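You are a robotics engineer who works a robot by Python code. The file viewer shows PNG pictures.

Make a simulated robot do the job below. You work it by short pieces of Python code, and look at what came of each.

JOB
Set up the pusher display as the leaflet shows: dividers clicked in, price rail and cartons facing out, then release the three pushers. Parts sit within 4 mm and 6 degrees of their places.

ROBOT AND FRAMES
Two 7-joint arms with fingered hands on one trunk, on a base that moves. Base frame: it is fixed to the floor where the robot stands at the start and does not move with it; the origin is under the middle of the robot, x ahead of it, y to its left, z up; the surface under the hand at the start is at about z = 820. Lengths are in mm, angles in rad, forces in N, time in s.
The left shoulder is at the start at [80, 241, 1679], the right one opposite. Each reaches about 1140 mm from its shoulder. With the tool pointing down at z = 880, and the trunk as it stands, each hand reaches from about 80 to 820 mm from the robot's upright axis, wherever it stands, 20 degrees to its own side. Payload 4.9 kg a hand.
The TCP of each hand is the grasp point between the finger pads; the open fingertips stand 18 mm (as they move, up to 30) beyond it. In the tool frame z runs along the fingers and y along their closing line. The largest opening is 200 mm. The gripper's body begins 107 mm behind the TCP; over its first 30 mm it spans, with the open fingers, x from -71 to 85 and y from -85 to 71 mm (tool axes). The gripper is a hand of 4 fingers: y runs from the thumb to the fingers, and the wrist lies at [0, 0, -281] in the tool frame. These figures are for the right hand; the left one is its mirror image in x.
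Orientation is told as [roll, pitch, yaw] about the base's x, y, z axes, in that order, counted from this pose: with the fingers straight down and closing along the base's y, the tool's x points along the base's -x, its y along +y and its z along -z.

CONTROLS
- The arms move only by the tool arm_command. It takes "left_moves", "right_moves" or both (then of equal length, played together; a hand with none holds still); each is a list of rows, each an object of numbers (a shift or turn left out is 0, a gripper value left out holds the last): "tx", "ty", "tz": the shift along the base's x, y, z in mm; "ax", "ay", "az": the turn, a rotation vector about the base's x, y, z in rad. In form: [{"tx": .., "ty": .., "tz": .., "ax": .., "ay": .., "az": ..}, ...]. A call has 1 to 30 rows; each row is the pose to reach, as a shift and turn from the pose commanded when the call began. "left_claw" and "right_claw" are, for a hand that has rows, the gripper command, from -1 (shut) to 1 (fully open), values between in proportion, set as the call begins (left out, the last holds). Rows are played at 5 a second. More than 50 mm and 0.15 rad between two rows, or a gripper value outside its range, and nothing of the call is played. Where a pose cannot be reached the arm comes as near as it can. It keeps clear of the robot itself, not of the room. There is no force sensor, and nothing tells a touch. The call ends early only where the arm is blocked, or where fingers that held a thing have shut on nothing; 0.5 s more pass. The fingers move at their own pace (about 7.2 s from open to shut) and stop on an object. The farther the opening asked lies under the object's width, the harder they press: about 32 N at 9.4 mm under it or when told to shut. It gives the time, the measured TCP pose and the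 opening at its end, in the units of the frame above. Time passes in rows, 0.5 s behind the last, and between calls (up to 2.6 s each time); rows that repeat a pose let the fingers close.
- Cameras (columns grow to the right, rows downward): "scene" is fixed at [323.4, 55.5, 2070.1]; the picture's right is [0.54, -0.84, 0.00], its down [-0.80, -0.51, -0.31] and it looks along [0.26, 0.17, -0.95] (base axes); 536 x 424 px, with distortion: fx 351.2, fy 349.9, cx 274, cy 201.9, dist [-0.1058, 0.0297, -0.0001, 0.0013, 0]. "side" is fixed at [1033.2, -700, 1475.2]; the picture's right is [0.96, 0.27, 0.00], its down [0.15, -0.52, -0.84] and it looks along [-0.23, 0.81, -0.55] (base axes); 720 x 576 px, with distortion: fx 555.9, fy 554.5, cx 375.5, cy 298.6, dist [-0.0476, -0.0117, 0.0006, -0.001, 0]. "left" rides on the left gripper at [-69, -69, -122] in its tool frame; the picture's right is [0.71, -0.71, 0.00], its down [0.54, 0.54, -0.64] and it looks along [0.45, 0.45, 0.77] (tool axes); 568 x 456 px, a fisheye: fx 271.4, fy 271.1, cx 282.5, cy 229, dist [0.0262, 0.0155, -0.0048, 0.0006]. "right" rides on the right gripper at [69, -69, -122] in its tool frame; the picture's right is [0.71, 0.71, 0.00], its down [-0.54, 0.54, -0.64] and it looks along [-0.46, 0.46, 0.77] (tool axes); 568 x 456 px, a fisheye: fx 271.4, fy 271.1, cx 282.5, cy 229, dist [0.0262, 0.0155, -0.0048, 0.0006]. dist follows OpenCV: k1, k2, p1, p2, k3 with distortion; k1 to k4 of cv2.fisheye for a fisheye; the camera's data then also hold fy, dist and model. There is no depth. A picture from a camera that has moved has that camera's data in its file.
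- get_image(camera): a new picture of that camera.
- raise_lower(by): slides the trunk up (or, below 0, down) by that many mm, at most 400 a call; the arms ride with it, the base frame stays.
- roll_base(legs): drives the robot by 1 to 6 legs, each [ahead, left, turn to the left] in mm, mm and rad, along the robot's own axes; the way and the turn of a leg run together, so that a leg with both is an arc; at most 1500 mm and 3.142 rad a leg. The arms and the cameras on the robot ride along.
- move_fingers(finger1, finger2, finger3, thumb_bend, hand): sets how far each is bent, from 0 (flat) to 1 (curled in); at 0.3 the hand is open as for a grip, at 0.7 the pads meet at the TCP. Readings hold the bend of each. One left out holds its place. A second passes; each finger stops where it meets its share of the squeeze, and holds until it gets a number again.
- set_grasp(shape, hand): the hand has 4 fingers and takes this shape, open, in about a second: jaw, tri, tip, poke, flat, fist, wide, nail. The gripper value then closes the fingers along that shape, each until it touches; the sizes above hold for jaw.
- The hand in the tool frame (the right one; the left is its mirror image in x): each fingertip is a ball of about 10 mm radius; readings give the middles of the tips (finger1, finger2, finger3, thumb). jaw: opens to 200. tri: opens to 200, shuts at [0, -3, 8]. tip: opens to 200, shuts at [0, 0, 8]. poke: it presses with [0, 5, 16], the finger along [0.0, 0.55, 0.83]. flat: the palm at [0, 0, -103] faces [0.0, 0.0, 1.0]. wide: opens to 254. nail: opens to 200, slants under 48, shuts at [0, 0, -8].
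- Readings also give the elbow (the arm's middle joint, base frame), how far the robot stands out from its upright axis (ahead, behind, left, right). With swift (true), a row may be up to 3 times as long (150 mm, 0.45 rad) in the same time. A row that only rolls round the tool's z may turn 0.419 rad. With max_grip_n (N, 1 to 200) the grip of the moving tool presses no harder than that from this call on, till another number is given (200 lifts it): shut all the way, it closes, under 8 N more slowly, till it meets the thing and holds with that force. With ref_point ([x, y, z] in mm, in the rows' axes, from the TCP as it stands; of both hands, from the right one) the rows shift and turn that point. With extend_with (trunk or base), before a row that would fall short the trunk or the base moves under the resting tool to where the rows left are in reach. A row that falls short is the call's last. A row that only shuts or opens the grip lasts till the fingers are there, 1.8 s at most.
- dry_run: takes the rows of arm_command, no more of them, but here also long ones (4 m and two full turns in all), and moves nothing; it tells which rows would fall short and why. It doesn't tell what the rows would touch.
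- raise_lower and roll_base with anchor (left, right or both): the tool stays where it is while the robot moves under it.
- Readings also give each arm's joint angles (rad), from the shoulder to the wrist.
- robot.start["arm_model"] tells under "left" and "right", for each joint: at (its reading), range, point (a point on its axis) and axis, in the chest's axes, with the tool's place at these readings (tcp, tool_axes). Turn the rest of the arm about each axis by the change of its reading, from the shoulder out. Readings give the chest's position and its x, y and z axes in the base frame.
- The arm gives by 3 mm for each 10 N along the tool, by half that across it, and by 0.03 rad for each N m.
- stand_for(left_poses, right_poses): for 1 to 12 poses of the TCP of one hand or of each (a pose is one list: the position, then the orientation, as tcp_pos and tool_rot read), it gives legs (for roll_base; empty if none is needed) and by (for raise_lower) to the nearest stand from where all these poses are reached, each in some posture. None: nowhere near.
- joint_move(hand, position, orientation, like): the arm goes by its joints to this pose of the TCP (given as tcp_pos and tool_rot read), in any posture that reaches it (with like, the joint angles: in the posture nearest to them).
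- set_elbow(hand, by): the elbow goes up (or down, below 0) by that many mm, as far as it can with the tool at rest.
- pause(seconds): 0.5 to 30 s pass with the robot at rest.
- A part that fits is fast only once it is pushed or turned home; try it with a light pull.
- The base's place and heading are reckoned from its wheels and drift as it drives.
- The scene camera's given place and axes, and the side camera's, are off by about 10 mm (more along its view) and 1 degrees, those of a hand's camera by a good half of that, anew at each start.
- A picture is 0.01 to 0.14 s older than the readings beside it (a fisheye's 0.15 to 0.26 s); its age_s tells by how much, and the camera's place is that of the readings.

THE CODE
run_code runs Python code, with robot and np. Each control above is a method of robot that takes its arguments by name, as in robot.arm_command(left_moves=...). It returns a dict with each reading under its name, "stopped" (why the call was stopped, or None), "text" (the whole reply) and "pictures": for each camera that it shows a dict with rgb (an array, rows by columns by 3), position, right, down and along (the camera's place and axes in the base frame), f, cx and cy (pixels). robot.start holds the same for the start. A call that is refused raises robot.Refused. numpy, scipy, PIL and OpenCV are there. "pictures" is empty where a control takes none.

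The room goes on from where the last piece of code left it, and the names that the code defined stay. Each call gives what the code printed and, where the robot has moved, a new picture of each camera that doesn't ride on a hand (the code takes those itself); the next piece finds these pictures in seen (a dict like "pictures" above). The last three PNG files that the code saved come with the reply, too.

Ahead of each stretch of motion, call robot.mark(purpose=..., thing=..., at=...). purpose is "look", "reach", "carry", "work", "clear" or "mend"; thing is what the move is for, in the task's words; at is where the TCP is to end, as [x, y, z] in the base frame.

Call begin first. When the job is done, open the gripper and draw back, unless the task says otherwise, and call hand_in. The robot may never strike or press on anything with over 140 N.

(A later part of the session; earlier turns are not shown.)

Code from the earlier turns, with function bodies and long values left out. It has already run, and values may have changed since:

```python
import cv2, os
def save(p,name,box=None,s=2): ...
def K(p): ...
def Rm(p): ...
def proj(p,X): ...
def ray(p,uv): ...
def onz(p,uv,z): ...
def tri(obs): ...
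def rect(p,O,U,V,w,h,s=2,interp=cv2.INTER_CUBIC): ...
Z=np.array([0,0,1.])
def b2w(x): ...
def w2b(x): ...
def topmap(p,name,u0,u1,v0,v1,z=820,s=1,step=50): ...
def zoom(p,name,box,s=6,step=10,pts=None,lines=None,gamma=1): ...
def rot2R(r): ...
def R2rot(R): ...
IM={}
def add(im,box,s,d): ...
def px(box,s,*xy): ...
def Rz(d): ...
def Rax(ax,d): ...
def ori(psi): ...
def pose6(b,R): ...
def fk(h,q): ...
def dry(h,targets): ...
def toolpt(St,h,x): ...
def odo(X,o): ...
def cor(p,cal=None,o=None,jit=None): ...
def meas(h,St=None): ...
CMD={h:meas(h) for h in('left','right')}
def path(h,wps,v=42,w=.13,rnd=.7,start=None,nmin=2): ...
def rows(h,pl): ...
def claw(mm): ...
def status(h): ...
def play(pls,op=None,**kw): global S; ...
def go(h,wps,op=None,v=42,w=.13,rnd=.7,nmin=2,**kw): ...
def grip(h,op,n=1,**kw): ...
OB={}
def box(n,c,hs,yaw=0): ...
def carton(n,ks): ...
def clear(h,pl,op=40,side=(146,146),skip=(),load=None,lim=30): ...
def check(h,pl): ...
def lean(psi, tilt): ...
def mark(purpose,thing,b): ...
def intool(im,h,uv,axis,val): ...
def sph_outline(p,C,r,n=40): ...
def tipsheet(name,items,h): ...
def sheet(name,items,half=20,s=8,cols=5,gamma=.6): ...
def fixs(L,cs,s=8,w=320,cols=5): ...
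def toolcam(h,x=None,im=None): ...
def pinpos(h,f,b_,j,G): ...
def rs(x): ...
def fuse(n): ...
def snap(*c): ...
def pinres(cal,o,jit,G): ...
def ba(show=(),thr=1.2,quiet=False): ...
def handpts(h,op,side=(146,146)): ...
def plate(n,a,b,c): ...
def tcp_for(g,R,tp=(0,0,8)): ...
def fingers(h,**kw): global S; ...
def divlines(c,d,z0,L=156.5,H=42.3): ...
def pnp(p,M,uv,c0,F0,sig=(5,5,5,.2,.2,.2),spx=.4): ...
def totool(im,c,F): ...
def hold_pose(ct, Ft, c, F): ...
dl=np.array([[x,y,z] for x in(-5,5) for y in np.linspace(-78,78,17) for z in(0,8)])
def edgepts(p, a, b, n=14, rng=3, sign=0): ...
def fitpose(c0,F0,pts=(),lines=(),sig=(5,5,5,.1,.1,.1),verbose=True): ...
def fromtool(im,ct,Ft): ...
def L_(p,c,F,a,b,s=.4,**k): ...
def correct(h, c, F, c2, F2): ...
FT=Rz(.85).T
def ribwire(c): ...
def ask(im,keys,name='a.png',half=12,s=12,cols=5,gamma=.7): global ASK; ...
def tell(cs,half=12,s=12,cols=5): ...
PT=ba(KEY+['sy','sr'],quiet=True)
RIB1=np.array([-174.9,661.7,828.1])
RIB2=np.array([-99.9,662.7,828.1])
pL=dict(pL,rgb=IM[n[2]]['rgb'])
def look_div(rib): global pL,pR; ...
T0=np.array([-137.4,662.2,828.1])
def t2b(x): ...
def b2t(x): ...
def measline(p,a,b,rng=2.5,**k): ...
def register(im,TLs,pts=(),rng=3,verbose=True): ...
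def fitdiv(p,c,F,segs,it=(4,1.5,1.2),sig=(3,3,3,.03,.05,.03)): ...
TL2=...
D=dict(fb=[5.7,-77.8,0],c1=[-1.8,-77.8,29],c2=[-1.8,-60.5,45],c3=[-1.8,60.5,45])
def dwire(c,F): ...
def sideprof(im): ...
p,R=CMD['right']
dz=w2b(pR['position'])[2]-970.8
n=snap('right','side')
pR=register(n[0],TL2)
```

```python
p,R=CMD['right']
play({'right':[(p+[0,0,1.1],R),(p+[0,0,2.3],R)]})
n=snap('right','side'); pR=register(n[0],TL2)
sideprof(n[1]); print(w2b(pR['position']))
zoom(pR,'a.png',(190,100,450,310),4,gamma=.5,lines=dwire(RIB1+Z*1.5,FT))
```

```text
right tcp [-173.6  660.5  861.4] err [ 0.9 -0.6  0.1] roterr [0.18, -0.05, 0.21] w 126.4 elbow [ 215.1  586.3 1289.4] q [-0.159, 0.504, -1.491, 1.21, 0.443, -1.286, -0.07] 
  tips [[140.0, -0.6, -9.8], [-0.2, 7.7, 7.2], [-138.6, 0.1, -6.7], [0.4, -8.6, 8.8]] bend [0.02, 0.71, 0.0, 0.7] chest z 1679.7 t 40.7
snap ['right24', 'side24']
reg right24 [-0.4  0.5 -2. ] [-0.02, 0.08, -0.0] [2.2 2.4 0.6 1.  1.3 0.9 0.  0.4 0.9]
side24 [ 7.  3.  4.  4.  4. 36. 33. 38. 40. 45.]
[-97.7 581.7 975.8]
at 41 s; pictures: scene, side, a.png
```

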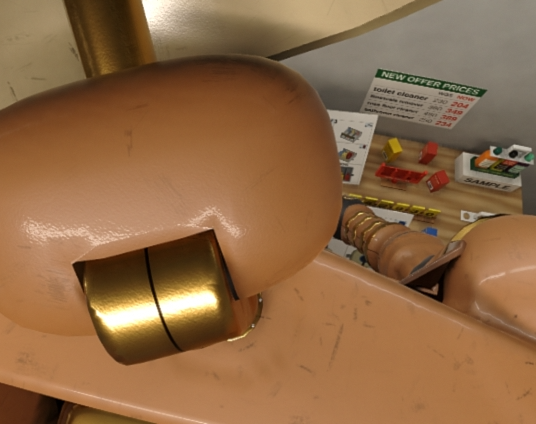

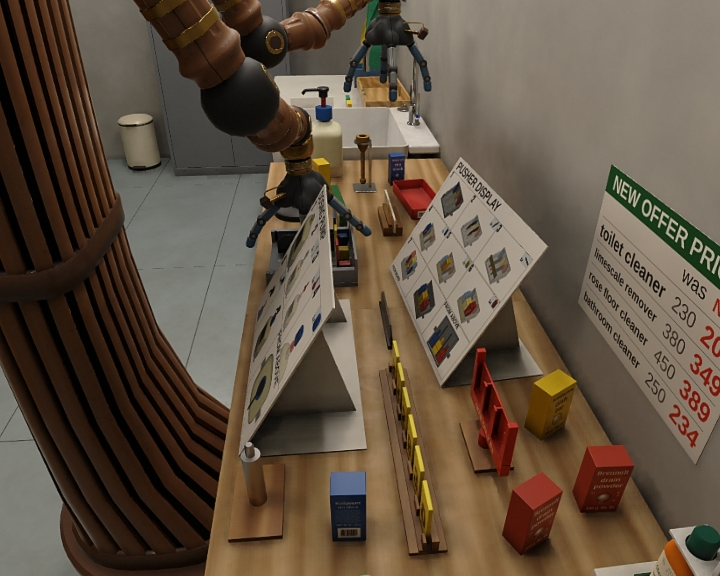

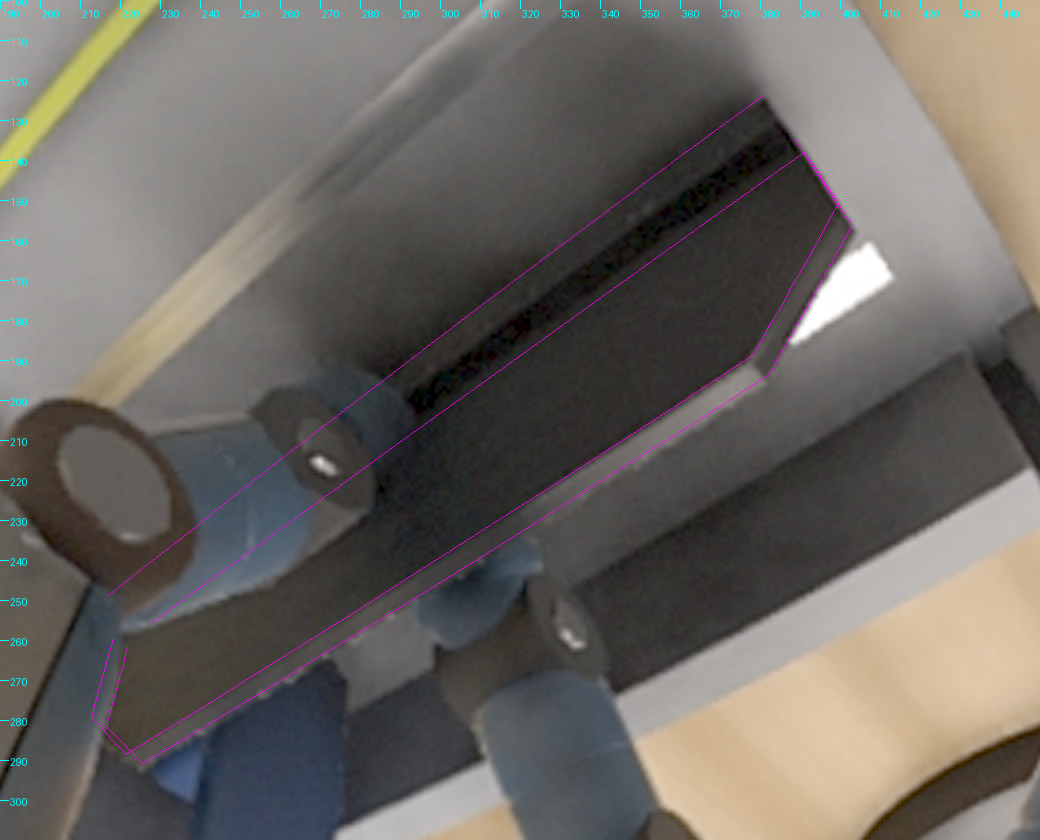

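```python
print(sorted(os.listdir('.'))[:60])
TL3=[([4,-74,.2],[4,-50,.2]),([67.4,-50,.2],[67.4,20,.2]),([75.4,-50,.2],[75.4,20,.2]),([-60,-96,0],[0,-96,0]),([35.6,-55,5],[35.6,55,5]),([39.3,-55,5],[39.3,55,5]),([-2.5,-77.5,.2],[2.5,-77.5,.2]),([-92.6,-75,32],[-92.6,-25,32]),([-72,-76,.2],[-72,-70,.2]),([-70,-77.5,.2],[-66,-77.5,.2])]
for i in range(15,25):
    im='right%d'%i; p=register(im,TL3,verbose=False)
    o=[]
    for a,b,rng,sg in [([-31.8,-76,1.5],[-31.8,-68,1.5],3,0),([-35.7,-55,46.5],[-35.7,-35,46.5],6,-1),([-35.7,10,46.5],[-35.7,50,46.5],6,-1),([-36,-77.8,6],[-36,-77.8,26],3,0),([4,-74,.2],[4,-50,.2],2,0),([-72,-76,.2],[-72,-70,.2],2,0)]:
        q=b2t(w2b(onz(p,edgepts(p,t2b(a),t2b(b),rng=rng,sign=sg),T0[2]+(a[2]+b[2])/2))); o.append(np.median(q[:,1 if a[2]!=b[2] else 0]))
    print(im,w2b(p['position']),'foot,topF,topB,front,refY,refB',np.round(o,2).tolist(),end=' '); sideprof('side%d'%i)
it=[(im,*proj(cor(im),b2w(t2b(m)))[0]) for im in('right6','right7','right14','right15') for m in([-93.5,-80.5,0],[-93.5,-88,0],[-92.6,-80.5,32],[-92.6,-96,32],[39.3,-59.2,0])]
sheet('a.png',it,10,14,5,.5)
```

```text
['.link', '.mark', '.new', '.shown', 'a.png', 'b.png', 'c.png', 'left.png', 'now.json', 'pics', 'printed.txt', 'right.png', 'scene.png']
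right15 [-98.8 580.8 972.3] foot,topF,topB,front,refY,refB [-30.65, -38.87, -39.57, -78.01, 4.11, -72.32] side15 [ 7.  6.  4.  4.  3.  4. 54. 50. 53. 55.]
right16 [-98.2 580.9 973. ] foot,topF,topB,front,refY,refB [-31.74, -39.22, -40.36, -78.25, 4.11, -72.4] side16 [ 8.  8.  7.  3.  2.  4. 53. 50. 54. 56.]
right17 [-97.8 580.9 970.7] foot,topF,topB,front,refY,refB [-30.99, -38.65, -38.74, -78.4, 4.05, -72.32] side17 [ 6.  8. 14.  6.  2.  1. 39. 49. 53. 55.]
right18 [-97.7 581.2 972.9] foot,topF,topB,front,refY,refB [-30.99, -38.36, -38.51, -78.39, 4.05, -72.4] side18 [ 5.  7. 12.  6.  2.  1. 39. 49. 54. 56.]
right19 [-97.4 581.7 976.7] foot,topF,topB,front,refY,refB [-30.05, -36.55, -32.33, -77.47, 4.11, -72.41] side19 [ 6.  2.  4.  3. 14. 38. 35. 42. 45. 50.]
right20 [-97.  581.2 984.4] foot,topF,topB,front,refY,refB [-33.22, -36.1, -37.53, -78.3, 2.91, -72.33] side20 [ 4. 33. 74. 67. 65. 67. 64. 61. 58. 58.]
right21 [-98.3 581.  971.4] foot,topF,topB,front,refY,refB [-30.93, -38.91, -39.17, -78.43, 4.05, -72.24] side21 [ 6.  8. 11.  6.  2.  1. 44. 49. 53. 55.]
right22 [-98.7 581.1 970.7] foot,topF,topB,front,refY,refB [-30.88, -38.81, -39.11, -78.4, 4.05, -72.32] side22 [ 6.  8. 12.  6.  2.  2. 45. 49. 54. 56.]
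right23 [-98.6 581.2 972.8] foot,topF,topB,front,refY,refB [-30.87, -38.3, -38.51, -78.39, 4.05, -72.32] side23 [ 6.  8. 13.  8.  2.  1. 38. 49. 53. 55.]
right24 [-97.9 581.6 975.8] foot,topF,topB,front,refY,refB [-30.03, -39.29, -40.16, -77.91, 4.08, -72.32] side24 [ 7.  3.  4.  4.  4. 36. 33. 38. 40. 45.]
at 41 s; pictures: a.png
```

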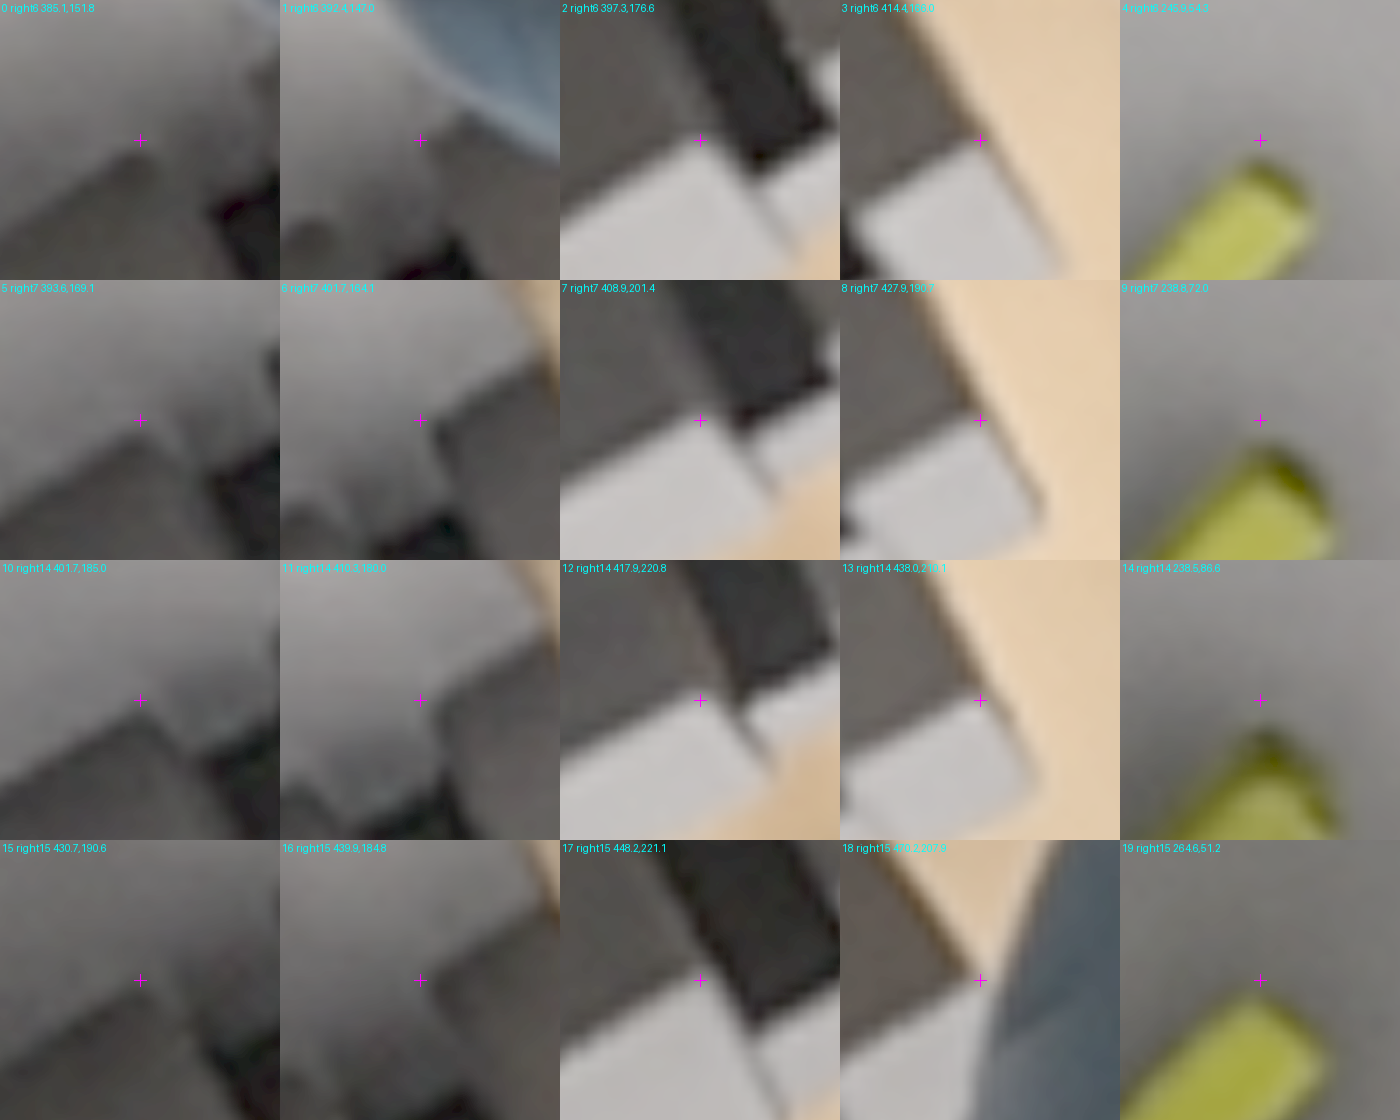

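```python
def divsig(im,x0=-37.5,TLx=None):
    p=register(im,TLx or TL3,verbose=False); o=[]
    for a,b,rng,sg in [([5.7,-76,1.5],[5.7,-68,1.5],3,0),([1.8,-55,46.5],[1.8,-35,46.5],6,-1),([1.8,10,46.5],[1.8,50,46.5],6,-1),([1.5,-77.8,6],[1.5,-77.8,26],3,0)]:
        a=np.array(a)+[x0,0,0]; b=np.array(b)+[x0,0,0]
        q=b2t(w2b(onz(p,edgepts(p,t2b(a),t2b(b),rng=rng,sign=sg),T0[2]+(a[2]+b[2])/2))); o.append(np.median(q[:,1 if a[2]!=b[2] else 0]))
    print(im,w2b(p['position']),'foot,topF,topB,front',np.round(o,2).tolist())
p,R=CMD['right']
mark('mend','first divider',[p[0],p[1],856])
go('right',[([p[0]-.6,p[1],871],R),([p[0]-.9,p[1]-.3,864],R),([p[0]-.9,p[1]-.3,856],R),([p[0]-.4,p[1]-.3,843],R)],v=5,rnd=.2)
n=snap('right','side','scene'); divsig(n[0]); sideprof(n[1])
go('right',[([p[0]-.4,p[1]-.3,858.2],R)],v=5)
n=snap('right','side','scene'); divsig(n[0]); sideprof(n[1])
```

```text
right tcp [-175.7  660.3  855.8] err [-0.8 -0.6 12.8] roterr [0.35, 0.29, 0.17] w 126.4 elbow [ 209.   587.7 1288.3] q [-0.183, 0.504, -1.471, 1.178, 0.447, -1.265, -0.077] 
  tips [[140.0, -0.6, -9.8], [-0.5, 7.3, 5.7], [-138.6, 0.1, -6.7], [0.0, -9.8, 7.8]] bend [0.02, 0.71, 0.0, 0.7] chest z 1679.3 t 42.9
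snap ['right25', 'side25', 'scene25']
right25 [-98.5 581.  971.1] foot,topF,topB,front [-30.9, -38.52, -38.6, -78.35]
side25 [ 5.  8. 14.  7.  2.  2. 42. 49. 53. 54.]
right tcp [-176.9  660.1  856.8] err [-2.  -0.7 -1.4] roterr [0.24, -0.17, 0.14] w 126.4 elbow [ 211.8  584.3 1288.4] q [-0.175, 0.501, -1.473, 1.194, 0.442, -1.281, -0.077] 
  tips [[140.0, -0.6, -9.8], [-0.1, 7.2, 6.3], [-138.6, 0.1, -6.7], [0.0, -9.8, 7.8]] bend [0.02, 0.71, 0.0, 0.7] chest z 1678.9 t 44.1
snap ['right26', 'side26', 'scene26']
right26 [-99.2 581.3 972.7] foot,topF,topB,front [-30.59, -38.36, -38.45, -78.38]
side26 [ 5.  7. 12.  8.  1.  1. 38. 49. 53. 56.]
at 44 s; pictures: scene, side
```

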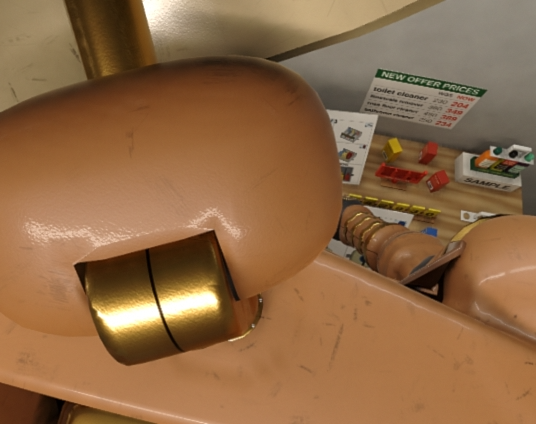

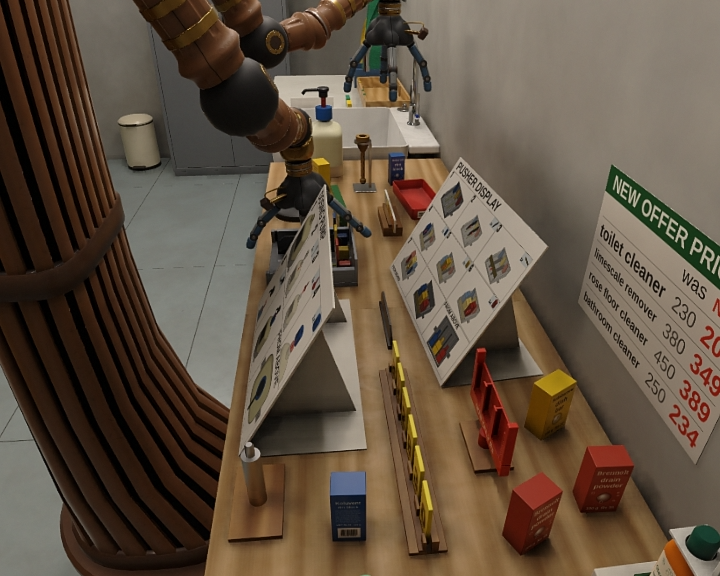

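```python
s_=cor('side0')
print('supports, plate',w2b(onz(s_,[[346,321.5],[355.5,410],[349,298.5],[366.5,448.5]],820)))
print('tile stand',w2b(onz(s_,px((220,330),5.5,(872,218),(1020,208)),821)),'first tile',w2b(onz(s_,px((220,330),5.5,(957,57),(975,150)),PT['y0'][2])),w2b(PT['y0']))
print('B',w2b(onz(s_,px((365,280),14,(318,968),(368,966)),817.4)),w2b(onz(cor('right1'),px((0,0),4.4,(1291,209),(1274,227)),825)))
p1_=cor('right1')
for off in(-5,5):
    q=w2b(onz(p1_,edgepts(p1_,np.array([60,814+off,824.]),np.array([170,814.5+off,824.]),rng=2.5,n=8),824)); print(q[:,:2].T)
```

```text
supports, plate [[113.4 735.9 820. ]
 [365.4 740.1 820. ]
 [ 28.8 746.2 820. ]
 [449.  751.8 820. ]]
tile stand [[268.1 787.3 821. ]
 [266.9 836.1 821. ]] first tile [[279.9 811.7 894.7]
 [325.6 811.7 894.7]] [617.6 816.1 894.7]
B [[205.9 810.6 817.4]
 [206.  817.4 817.4]] [[ 49.8 809.3 825. ]
 [ 49.2 818.6 825. ]]
[[ 60.1  75.7  91.5 107.2 122.9 138.6 154.3 169.7]
 [807.8 808.4 808.7 809.1 809.1 809.2 809.6 813.3]]
[[ 59.9  75.6  91.3 107.  122.7 138.4 154.1 169.8]
 [820.5 820.7 820.9 821.  821.4 821.6 821.8 822.1]]
at 44 s; pictures: none, as the robot has not moved
```

```python
del OB['leafDsup']
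for u in(113,365): box('sup%d'%u,[u,700,900],[3,40,85])
box('tiles',[450,814,856],[170,5,39]); box('tilebase',[440,814,820],[173,25,3]); box('div1',RIB1+Z*24,[2,78,22.5],.85)
cB=np.array([127.7,815.1,817.4]); FB=Rz(90.85).T
RB=lean(90.85,2.5); gB=cB+[-14,-.2,23]
p,R=CMD['right']
wp=[(p+[0,0,75],R),([-165,720,975],lean(25,3)),([-135,790,975],lean(75,3)),([-40,812,955],RB),([80,815,930],RB),(tcp_for(gB+Z*48,RB),RB)]
pl=path('right',wp,v=36,w=.14)
clear('right',pl,24,lim=25); clear('right',[(tcp_for(gB,RB),RB)],24,lim=40); check('right',pl+[(tcp_for(gB,RB),RB)])
```

```text
clear 21 {'backwall': (21, 'f3b', 0), 'wallL': (19, 'f2tip', 0), 'div1': (10, 'f2tip', 0), 'sup113': (-3, 'f2a', 20), 'tiles': (11, 'f1tip', 20)}
clear 1 {'leafP': (12, 'tha', 0), 'bench': (13, 'f2tip', 0), 'backwall': (35, 'f3tip', 0), 'wallR': (35, 'f3tip', 0), 'tiles': (10, 'f1tip', 0), 'sup113': (-3, 'f2a', 0), 'tilebase': (22, 'f1tip', 0)}
every row is in reach
at 44 s; pictures: scene, side
```

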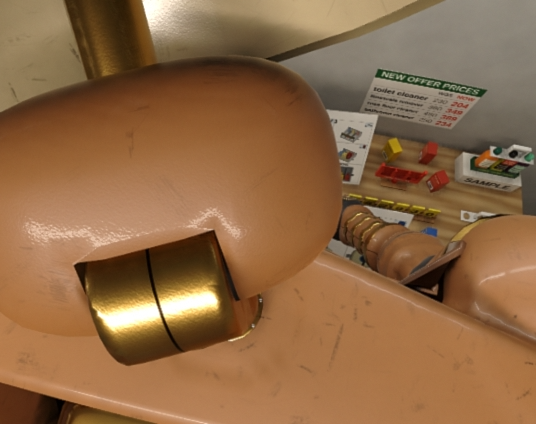

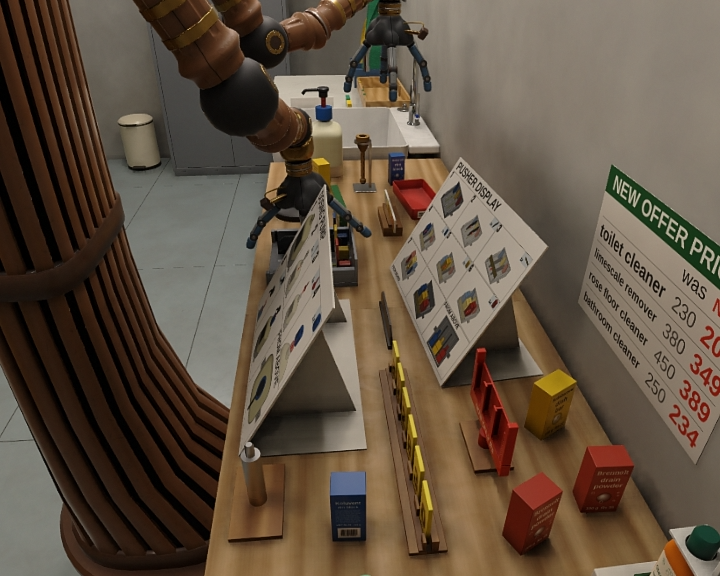

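```python
d=w2b(ray(s_,px((220,330),5.5,(745,440),(565,25)))); o=w2b(s_['position']); q=o+d*((365.4-o[0])/d[:,0])[:,None]; print(q)
e=(q[1]-q[0])/np.linalg.norm(q[1]-q[0]); nn=np.cross([1,0,0],e)
for u,dv in((113,-3.7),(365,0)): OB['sup%d'%u]=(np.array([u,q[0][1]+dv,820])+e*100+nn*25,np.array([[1,0,0],e,nn]),np.array([3,100,25.]))
clear('right',pl+[(tcp_for(gB,RB),RB)],24,lim=40)
assert q[1][1]<700
mark('clear','first divider',p+[0,0,75])
play({'right':[(p-Z*1.2,R)]*2},{'right':24})
n=snap('right','side'); divsig(n[0]); sideprof(n[1])
mark('reach','second divider',tcp_for(gB,RB))
play({'right':path('right',wp,v=36,w=.14)})
n=snap('right','side','left'); sideprof(n[1])
zoom(cor(n[0]),'a.png',(100,40,500,360),3.8,step=20,gamma=.5,lines=dwire(cB,FB))
```

```text
[[365.4 740.  820. ]
 [365.4 693.1 977.6]]
clear 22 {'bench': (13, 'f2tip', 21), 'backwall': (21, 'f3b', 0), 'wallL': (19, 'f2tip', 0), 'pb': (32, 'f3a', 0), 'py': (34, 'thtip', 4), 'div1': (10, 'f2tip', 0), 'leafD': (37, 'lobe', 16), 'leafP': (12, 'tha', 21), 'tiles': (10, 'f1tip', 21), 'sup113': (21, 'f2a', 21), 'wallR': (35, 'f3tip', 21), 'tilebase': (22, 'f1tip', 21)}
right tcp [-175.9  660.5  855.6] err [-1.  -0.4 -1.4] roterr [0.24, -0.11, 0.15] w 8.8 elbow [ 211.8  584.3 1288.4] q [-0.175, 0.501, -1.473, 1.19, 0.442, -1.278, -0.079] 
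  tips [[140.0, -0.6, -9.8], [0.2, 10.8, 7.0], [-138.6, 0.1, -6.7], [0.2, -14.5, 8.6]] bend [0.0, 0.7, 0.0, 0.68] chest z 1679.3 t 45.0
snap ['right27', 'side27']
right27 [-98.7 581.6 972.3] foot,topF,topB,front [-30.93, -38.33, -38.53, -78.39]
side27 [ 6.  7. 12.  8.  2.  1. 39. 49. 53. 55.]
right tcp [113.6 814.2 894.9] err [-0.4 -0.7 -1.5] roterr [0.06, -0.04, -0.47] w 25.0 elbow [ 460.   678.6 1387.5] q [0.628, 0.911, -2.126, 1.518, 0.86, -1.063, -1.881] 
  tips [[145.9, -0.4, -13.2], [0.0, 22.0, 8.4], [-143.7, 0.3, -11.5], [0.1, -21.5, 8.0]] bend [0.0, 0.65, 0.0, 0.65] chest z 1677.8 t 50.4
snap ['right28', 'side28', 'left28']
side28 [10. 10. 18. 16.  5.  4. 73. 89. 88. 91.]
at 50 s; pictures: scene, side, a.png
```

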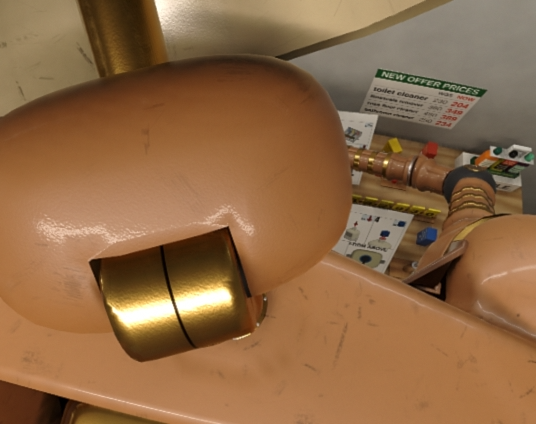

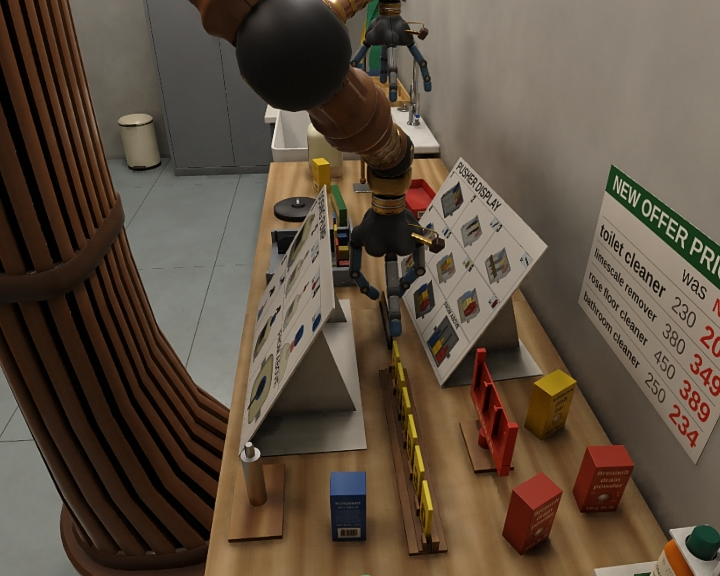

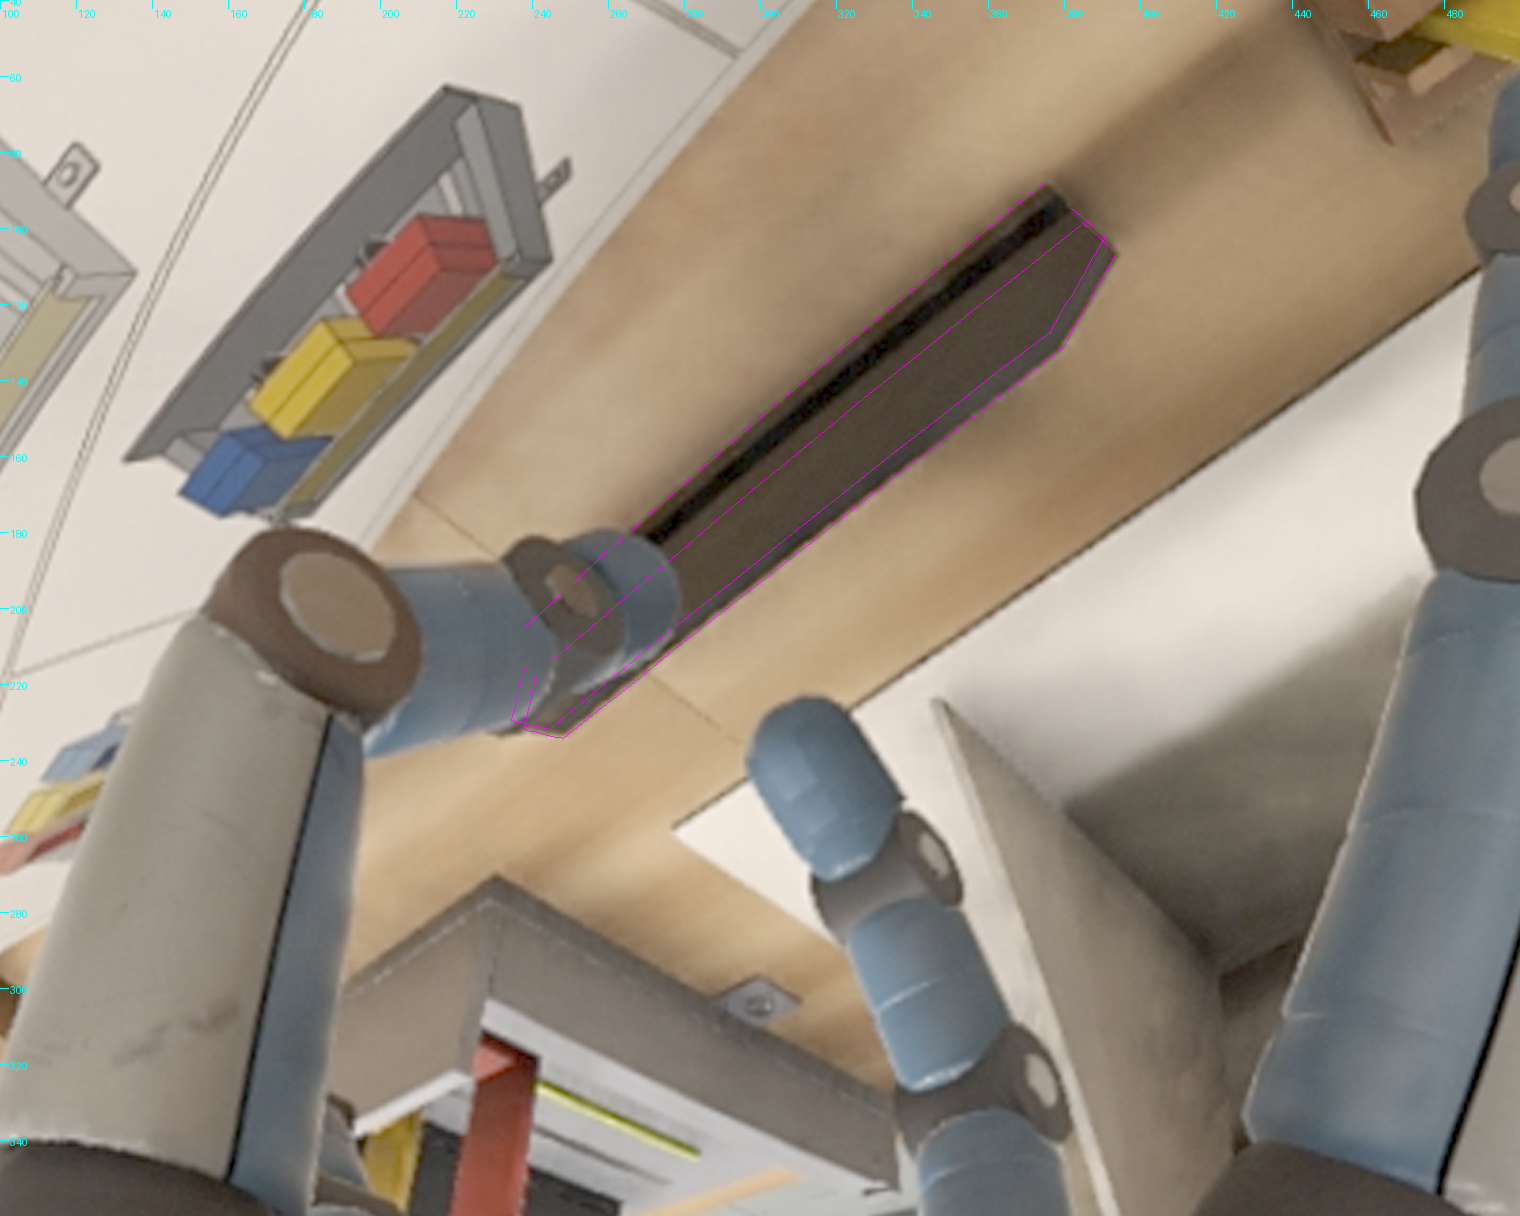

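```python
go('right',[(tcp_for(gB+[0,.2,1],RB),Rz(.3)@RB)],v=22)
grip('right',0)
n=snap('right','side')
zoom(cor(n[0]),'a.png',(150,60,480,330),4.5,step=20,gamma=.5,lines=dwire(cB,FB))
```

```text
right tcp [114.4 814.3 850.4] err [ 0.3 -0.8  1. ] roterr [-0.06, -0.09, -0.07] w 25.0 elbow [ 436.2  667.1 1369.5] q [0.583, 0.853, -2.126, 1.377, 0.86, -0.988, -1.937] 
  tips [[145.9, -0.4, -13.2], [0.0, 22.0, 8.4], [-143.7, 0.3, -11.5], [0.1, -21.5, 8.0]] bend [0.0, 0.65, 0.0, 0.65] chest z 1677.8 t 51.5
right tcp [112.6 813.8 848.6] err [-1.5 -1.3 -0.8] roterr [0.0, -0.04, -0.13] w 1.1 elbow [ 435.3  667.7 1367.9] q [0.585, 0.853, -2.128, 1.377, 0.859, -0.986, -1.937] 
  tips [[130.7, 0.8, -1.3], [1.4, 8.0, 7.7], [-128.1, 0.3, 0.9], [0.4, -8.2, 7.1]] bend [0.15, 0.71, 0.16, 0.69] chest z 1677.8 t 53.4
snap ['right29', 'side29']
at 53 s; pictures: scene, side, a.png
```

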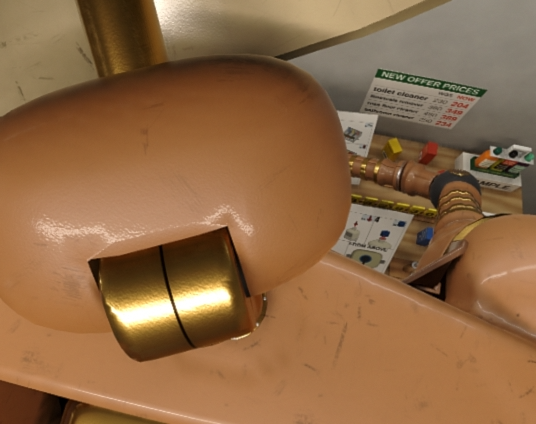

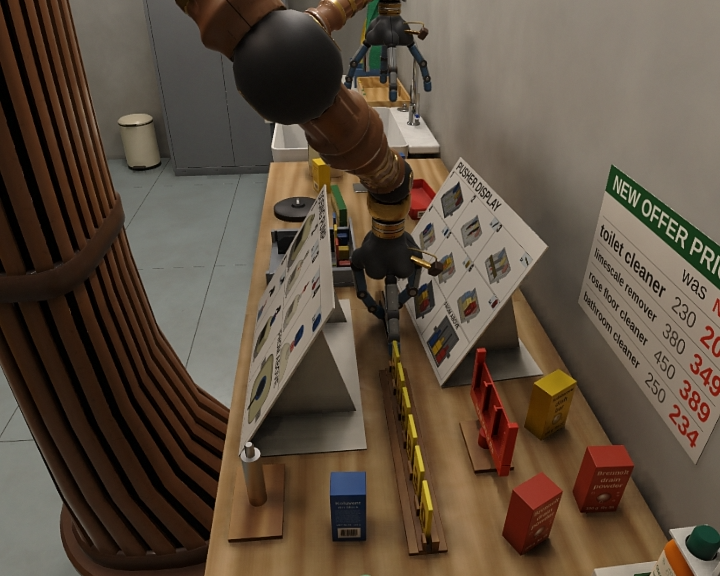

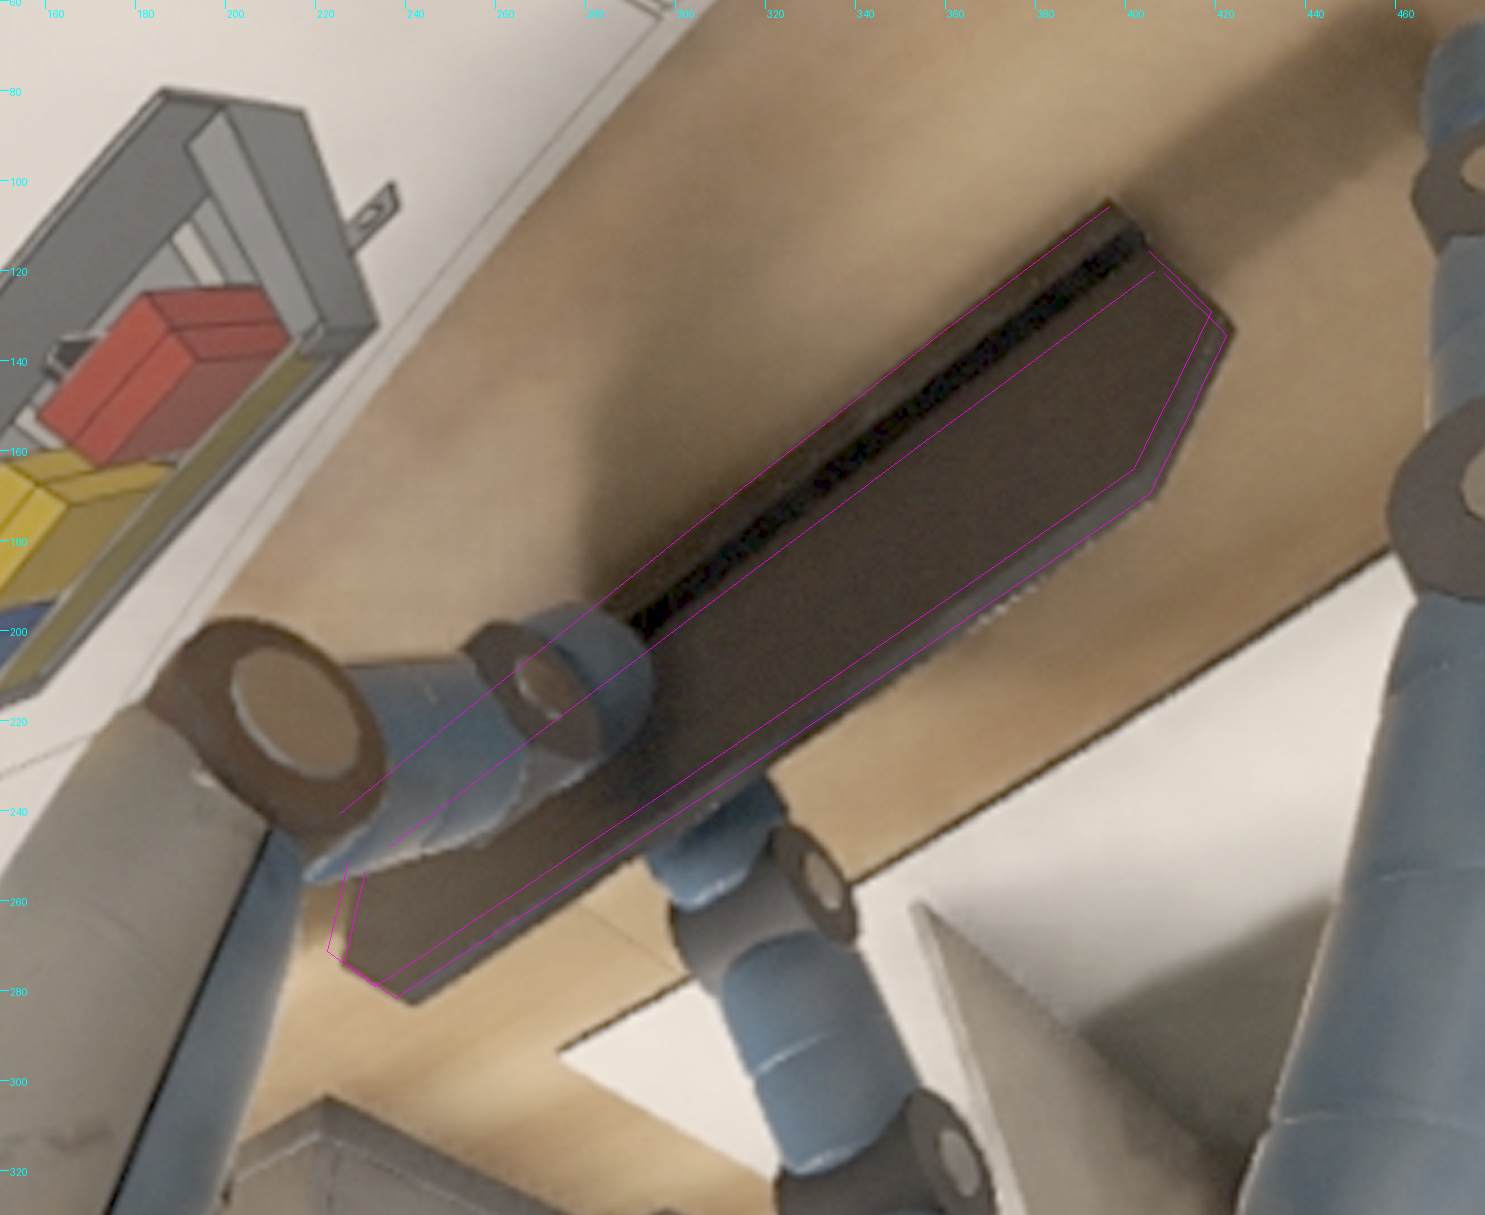

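```python
fingers('right',finger1=0.0,finger3=0.0)
pR=cor('right29')
pts=[(pR,D[k],px((150,60),4.5,xy)[0],.5) for k,xy in dict(fb=(1112,198),c1=(1238,328),c2=(1156,497),c3=(415,1007)).items()]
c,F=fitpose(cB,FB,pts,sig=(3,3,.7,.005,.05,.03)); ct,Ft=totool('right29',c,F); print(ct,Ft.round(3).tolist())
SEAT2=t2b([37.5,-.5,1.5])
p1,R1=hold_pose(ct,Ft,SEAT2,FT); print(p1)
p,R=CMD['right']
wp=[(p+[0,0,55],R),([50,815,945],R),([-50,812,975],R),([-125,790,980],Rz(-20)@R),([-150,730,980],Rz(-62)@R),(p1+[-8,5,112],R1),(p1+[0,0,85],R1),(p1+[0,0,14],R1)]
pl=path('right',wp,v=34,w=.14,rnd=.6)
clear('right',pl,5,side=(140,140),load=ct+dl@Ft,lim=25,skip=['bench']); clear('right',[(p1,R1)],5,side=(138,138)); check('right',pl)
```

```text
right tcp [112.5 813.9 848.6] err [-1.5 -1.2 -0.8] roterr [0.0, -0.04, -0.13] w 126.2 elbow [ 435.3  667.7 1367.9] q [0.585, 0.853, -2.128, 1.377, 0.859, -0.986, -1.937] 
  tips [[140.2, -0.2, -10.0], [1.4, 8.0, 7.7], [-137.2, 0.3, -6.1], [0.4, -8.2, 7.1]] bend [0.02, 0.71, 0.11, 0.69] chest z 1677.8 t 54.4
fit shift [-0.6 -0.9  0.5] rot [-0.3 -1.3  1.4] sd [0.5 0.2 0.4 0.3 0.8 0.3] res [0.1 2.3 2.  0.1]
[16.3 -0.6 29.3] [[-0.021, -1.0, -0.023], [-0.999, 0.02, 0.048], [-0.047, 0.024, -0.999]]
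[-99.7 677.2 859.7]
clear 23 {'leafP': (22, 'tha', 0), 'tiles': (16, 'f1tip', 0), 'py': (14, 'load', 19), 'pr': (11, 'load', 20), 'backwall': (20, 'load', 22)}
clear 1 {'bench': (24, 'thtip', 0), 'backwall': (18, 'f3b', 0), 'wallR': (19, 'thb', 0), 'div1': (20, 'f2b', 0)}
every row is in reach
at 54 s; pictures: scene, side
```

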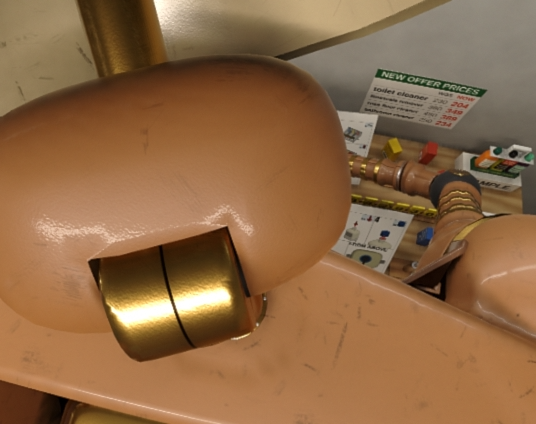

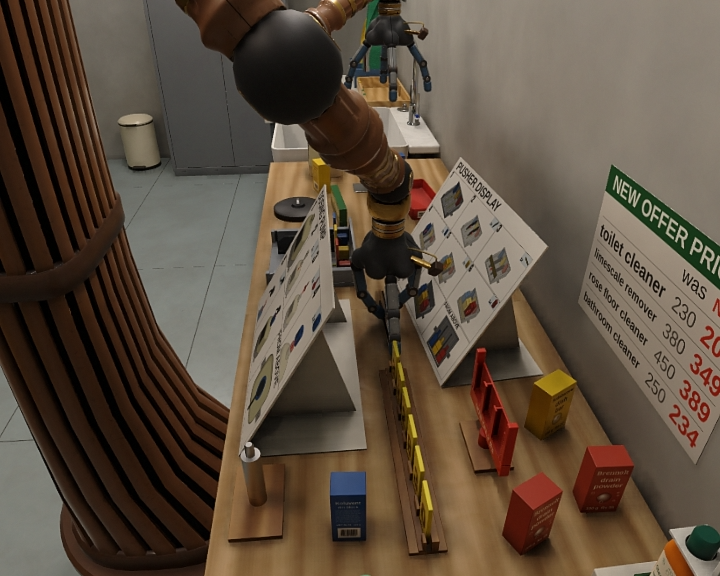

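```python
wp[-1]=(p1+[0,0,20],R1)
mark('carry','second divider',p1)
play({'right':path('right',wp,v=34,w=.14,rnd=.6)})
n=snap('right','side','left'); c,F=fromtool(n[0],ct,Ft); print(b2t(c))
pR=cor(n[0]); pL=dict(pL,rgb=IM[n[2]]['rgb'])
zoom(pR,'a.png',(130,0,530,330),3.9,step=20,gamma=.5,lines=dwire(c,F)+ribwire(RIB2)); zoom(pL,'b.png',(480,10,568,110),9,gamma=.7,lines=dwire(c,F))
```

```text
right tcp [-99.8 676.8 879.6] err [-0.1 -0.4 -0.1] roterr [-0.02, 0.0, 0.35] w 126.6 elbow [ 300.2  571.9 1277.5] q [0.262, 0.447, -1.71, 1.435, 0.405, -1.353, -0.171] 
  tips [[140.2, -0.2, -10.0], [1.4, 8.0, 7.7], [-137.9, 0.2, -6.4], [0.4, -8.2, 7.1]] bend [0.0, 0.71, 0.1, 0.69] chest z 1679.9 t 59.4
snap ['right30', 'side30', 'left30']
[36.5 -0.9 20.9]
at 59 s; pictures: scene, side, a.png, b.png
```

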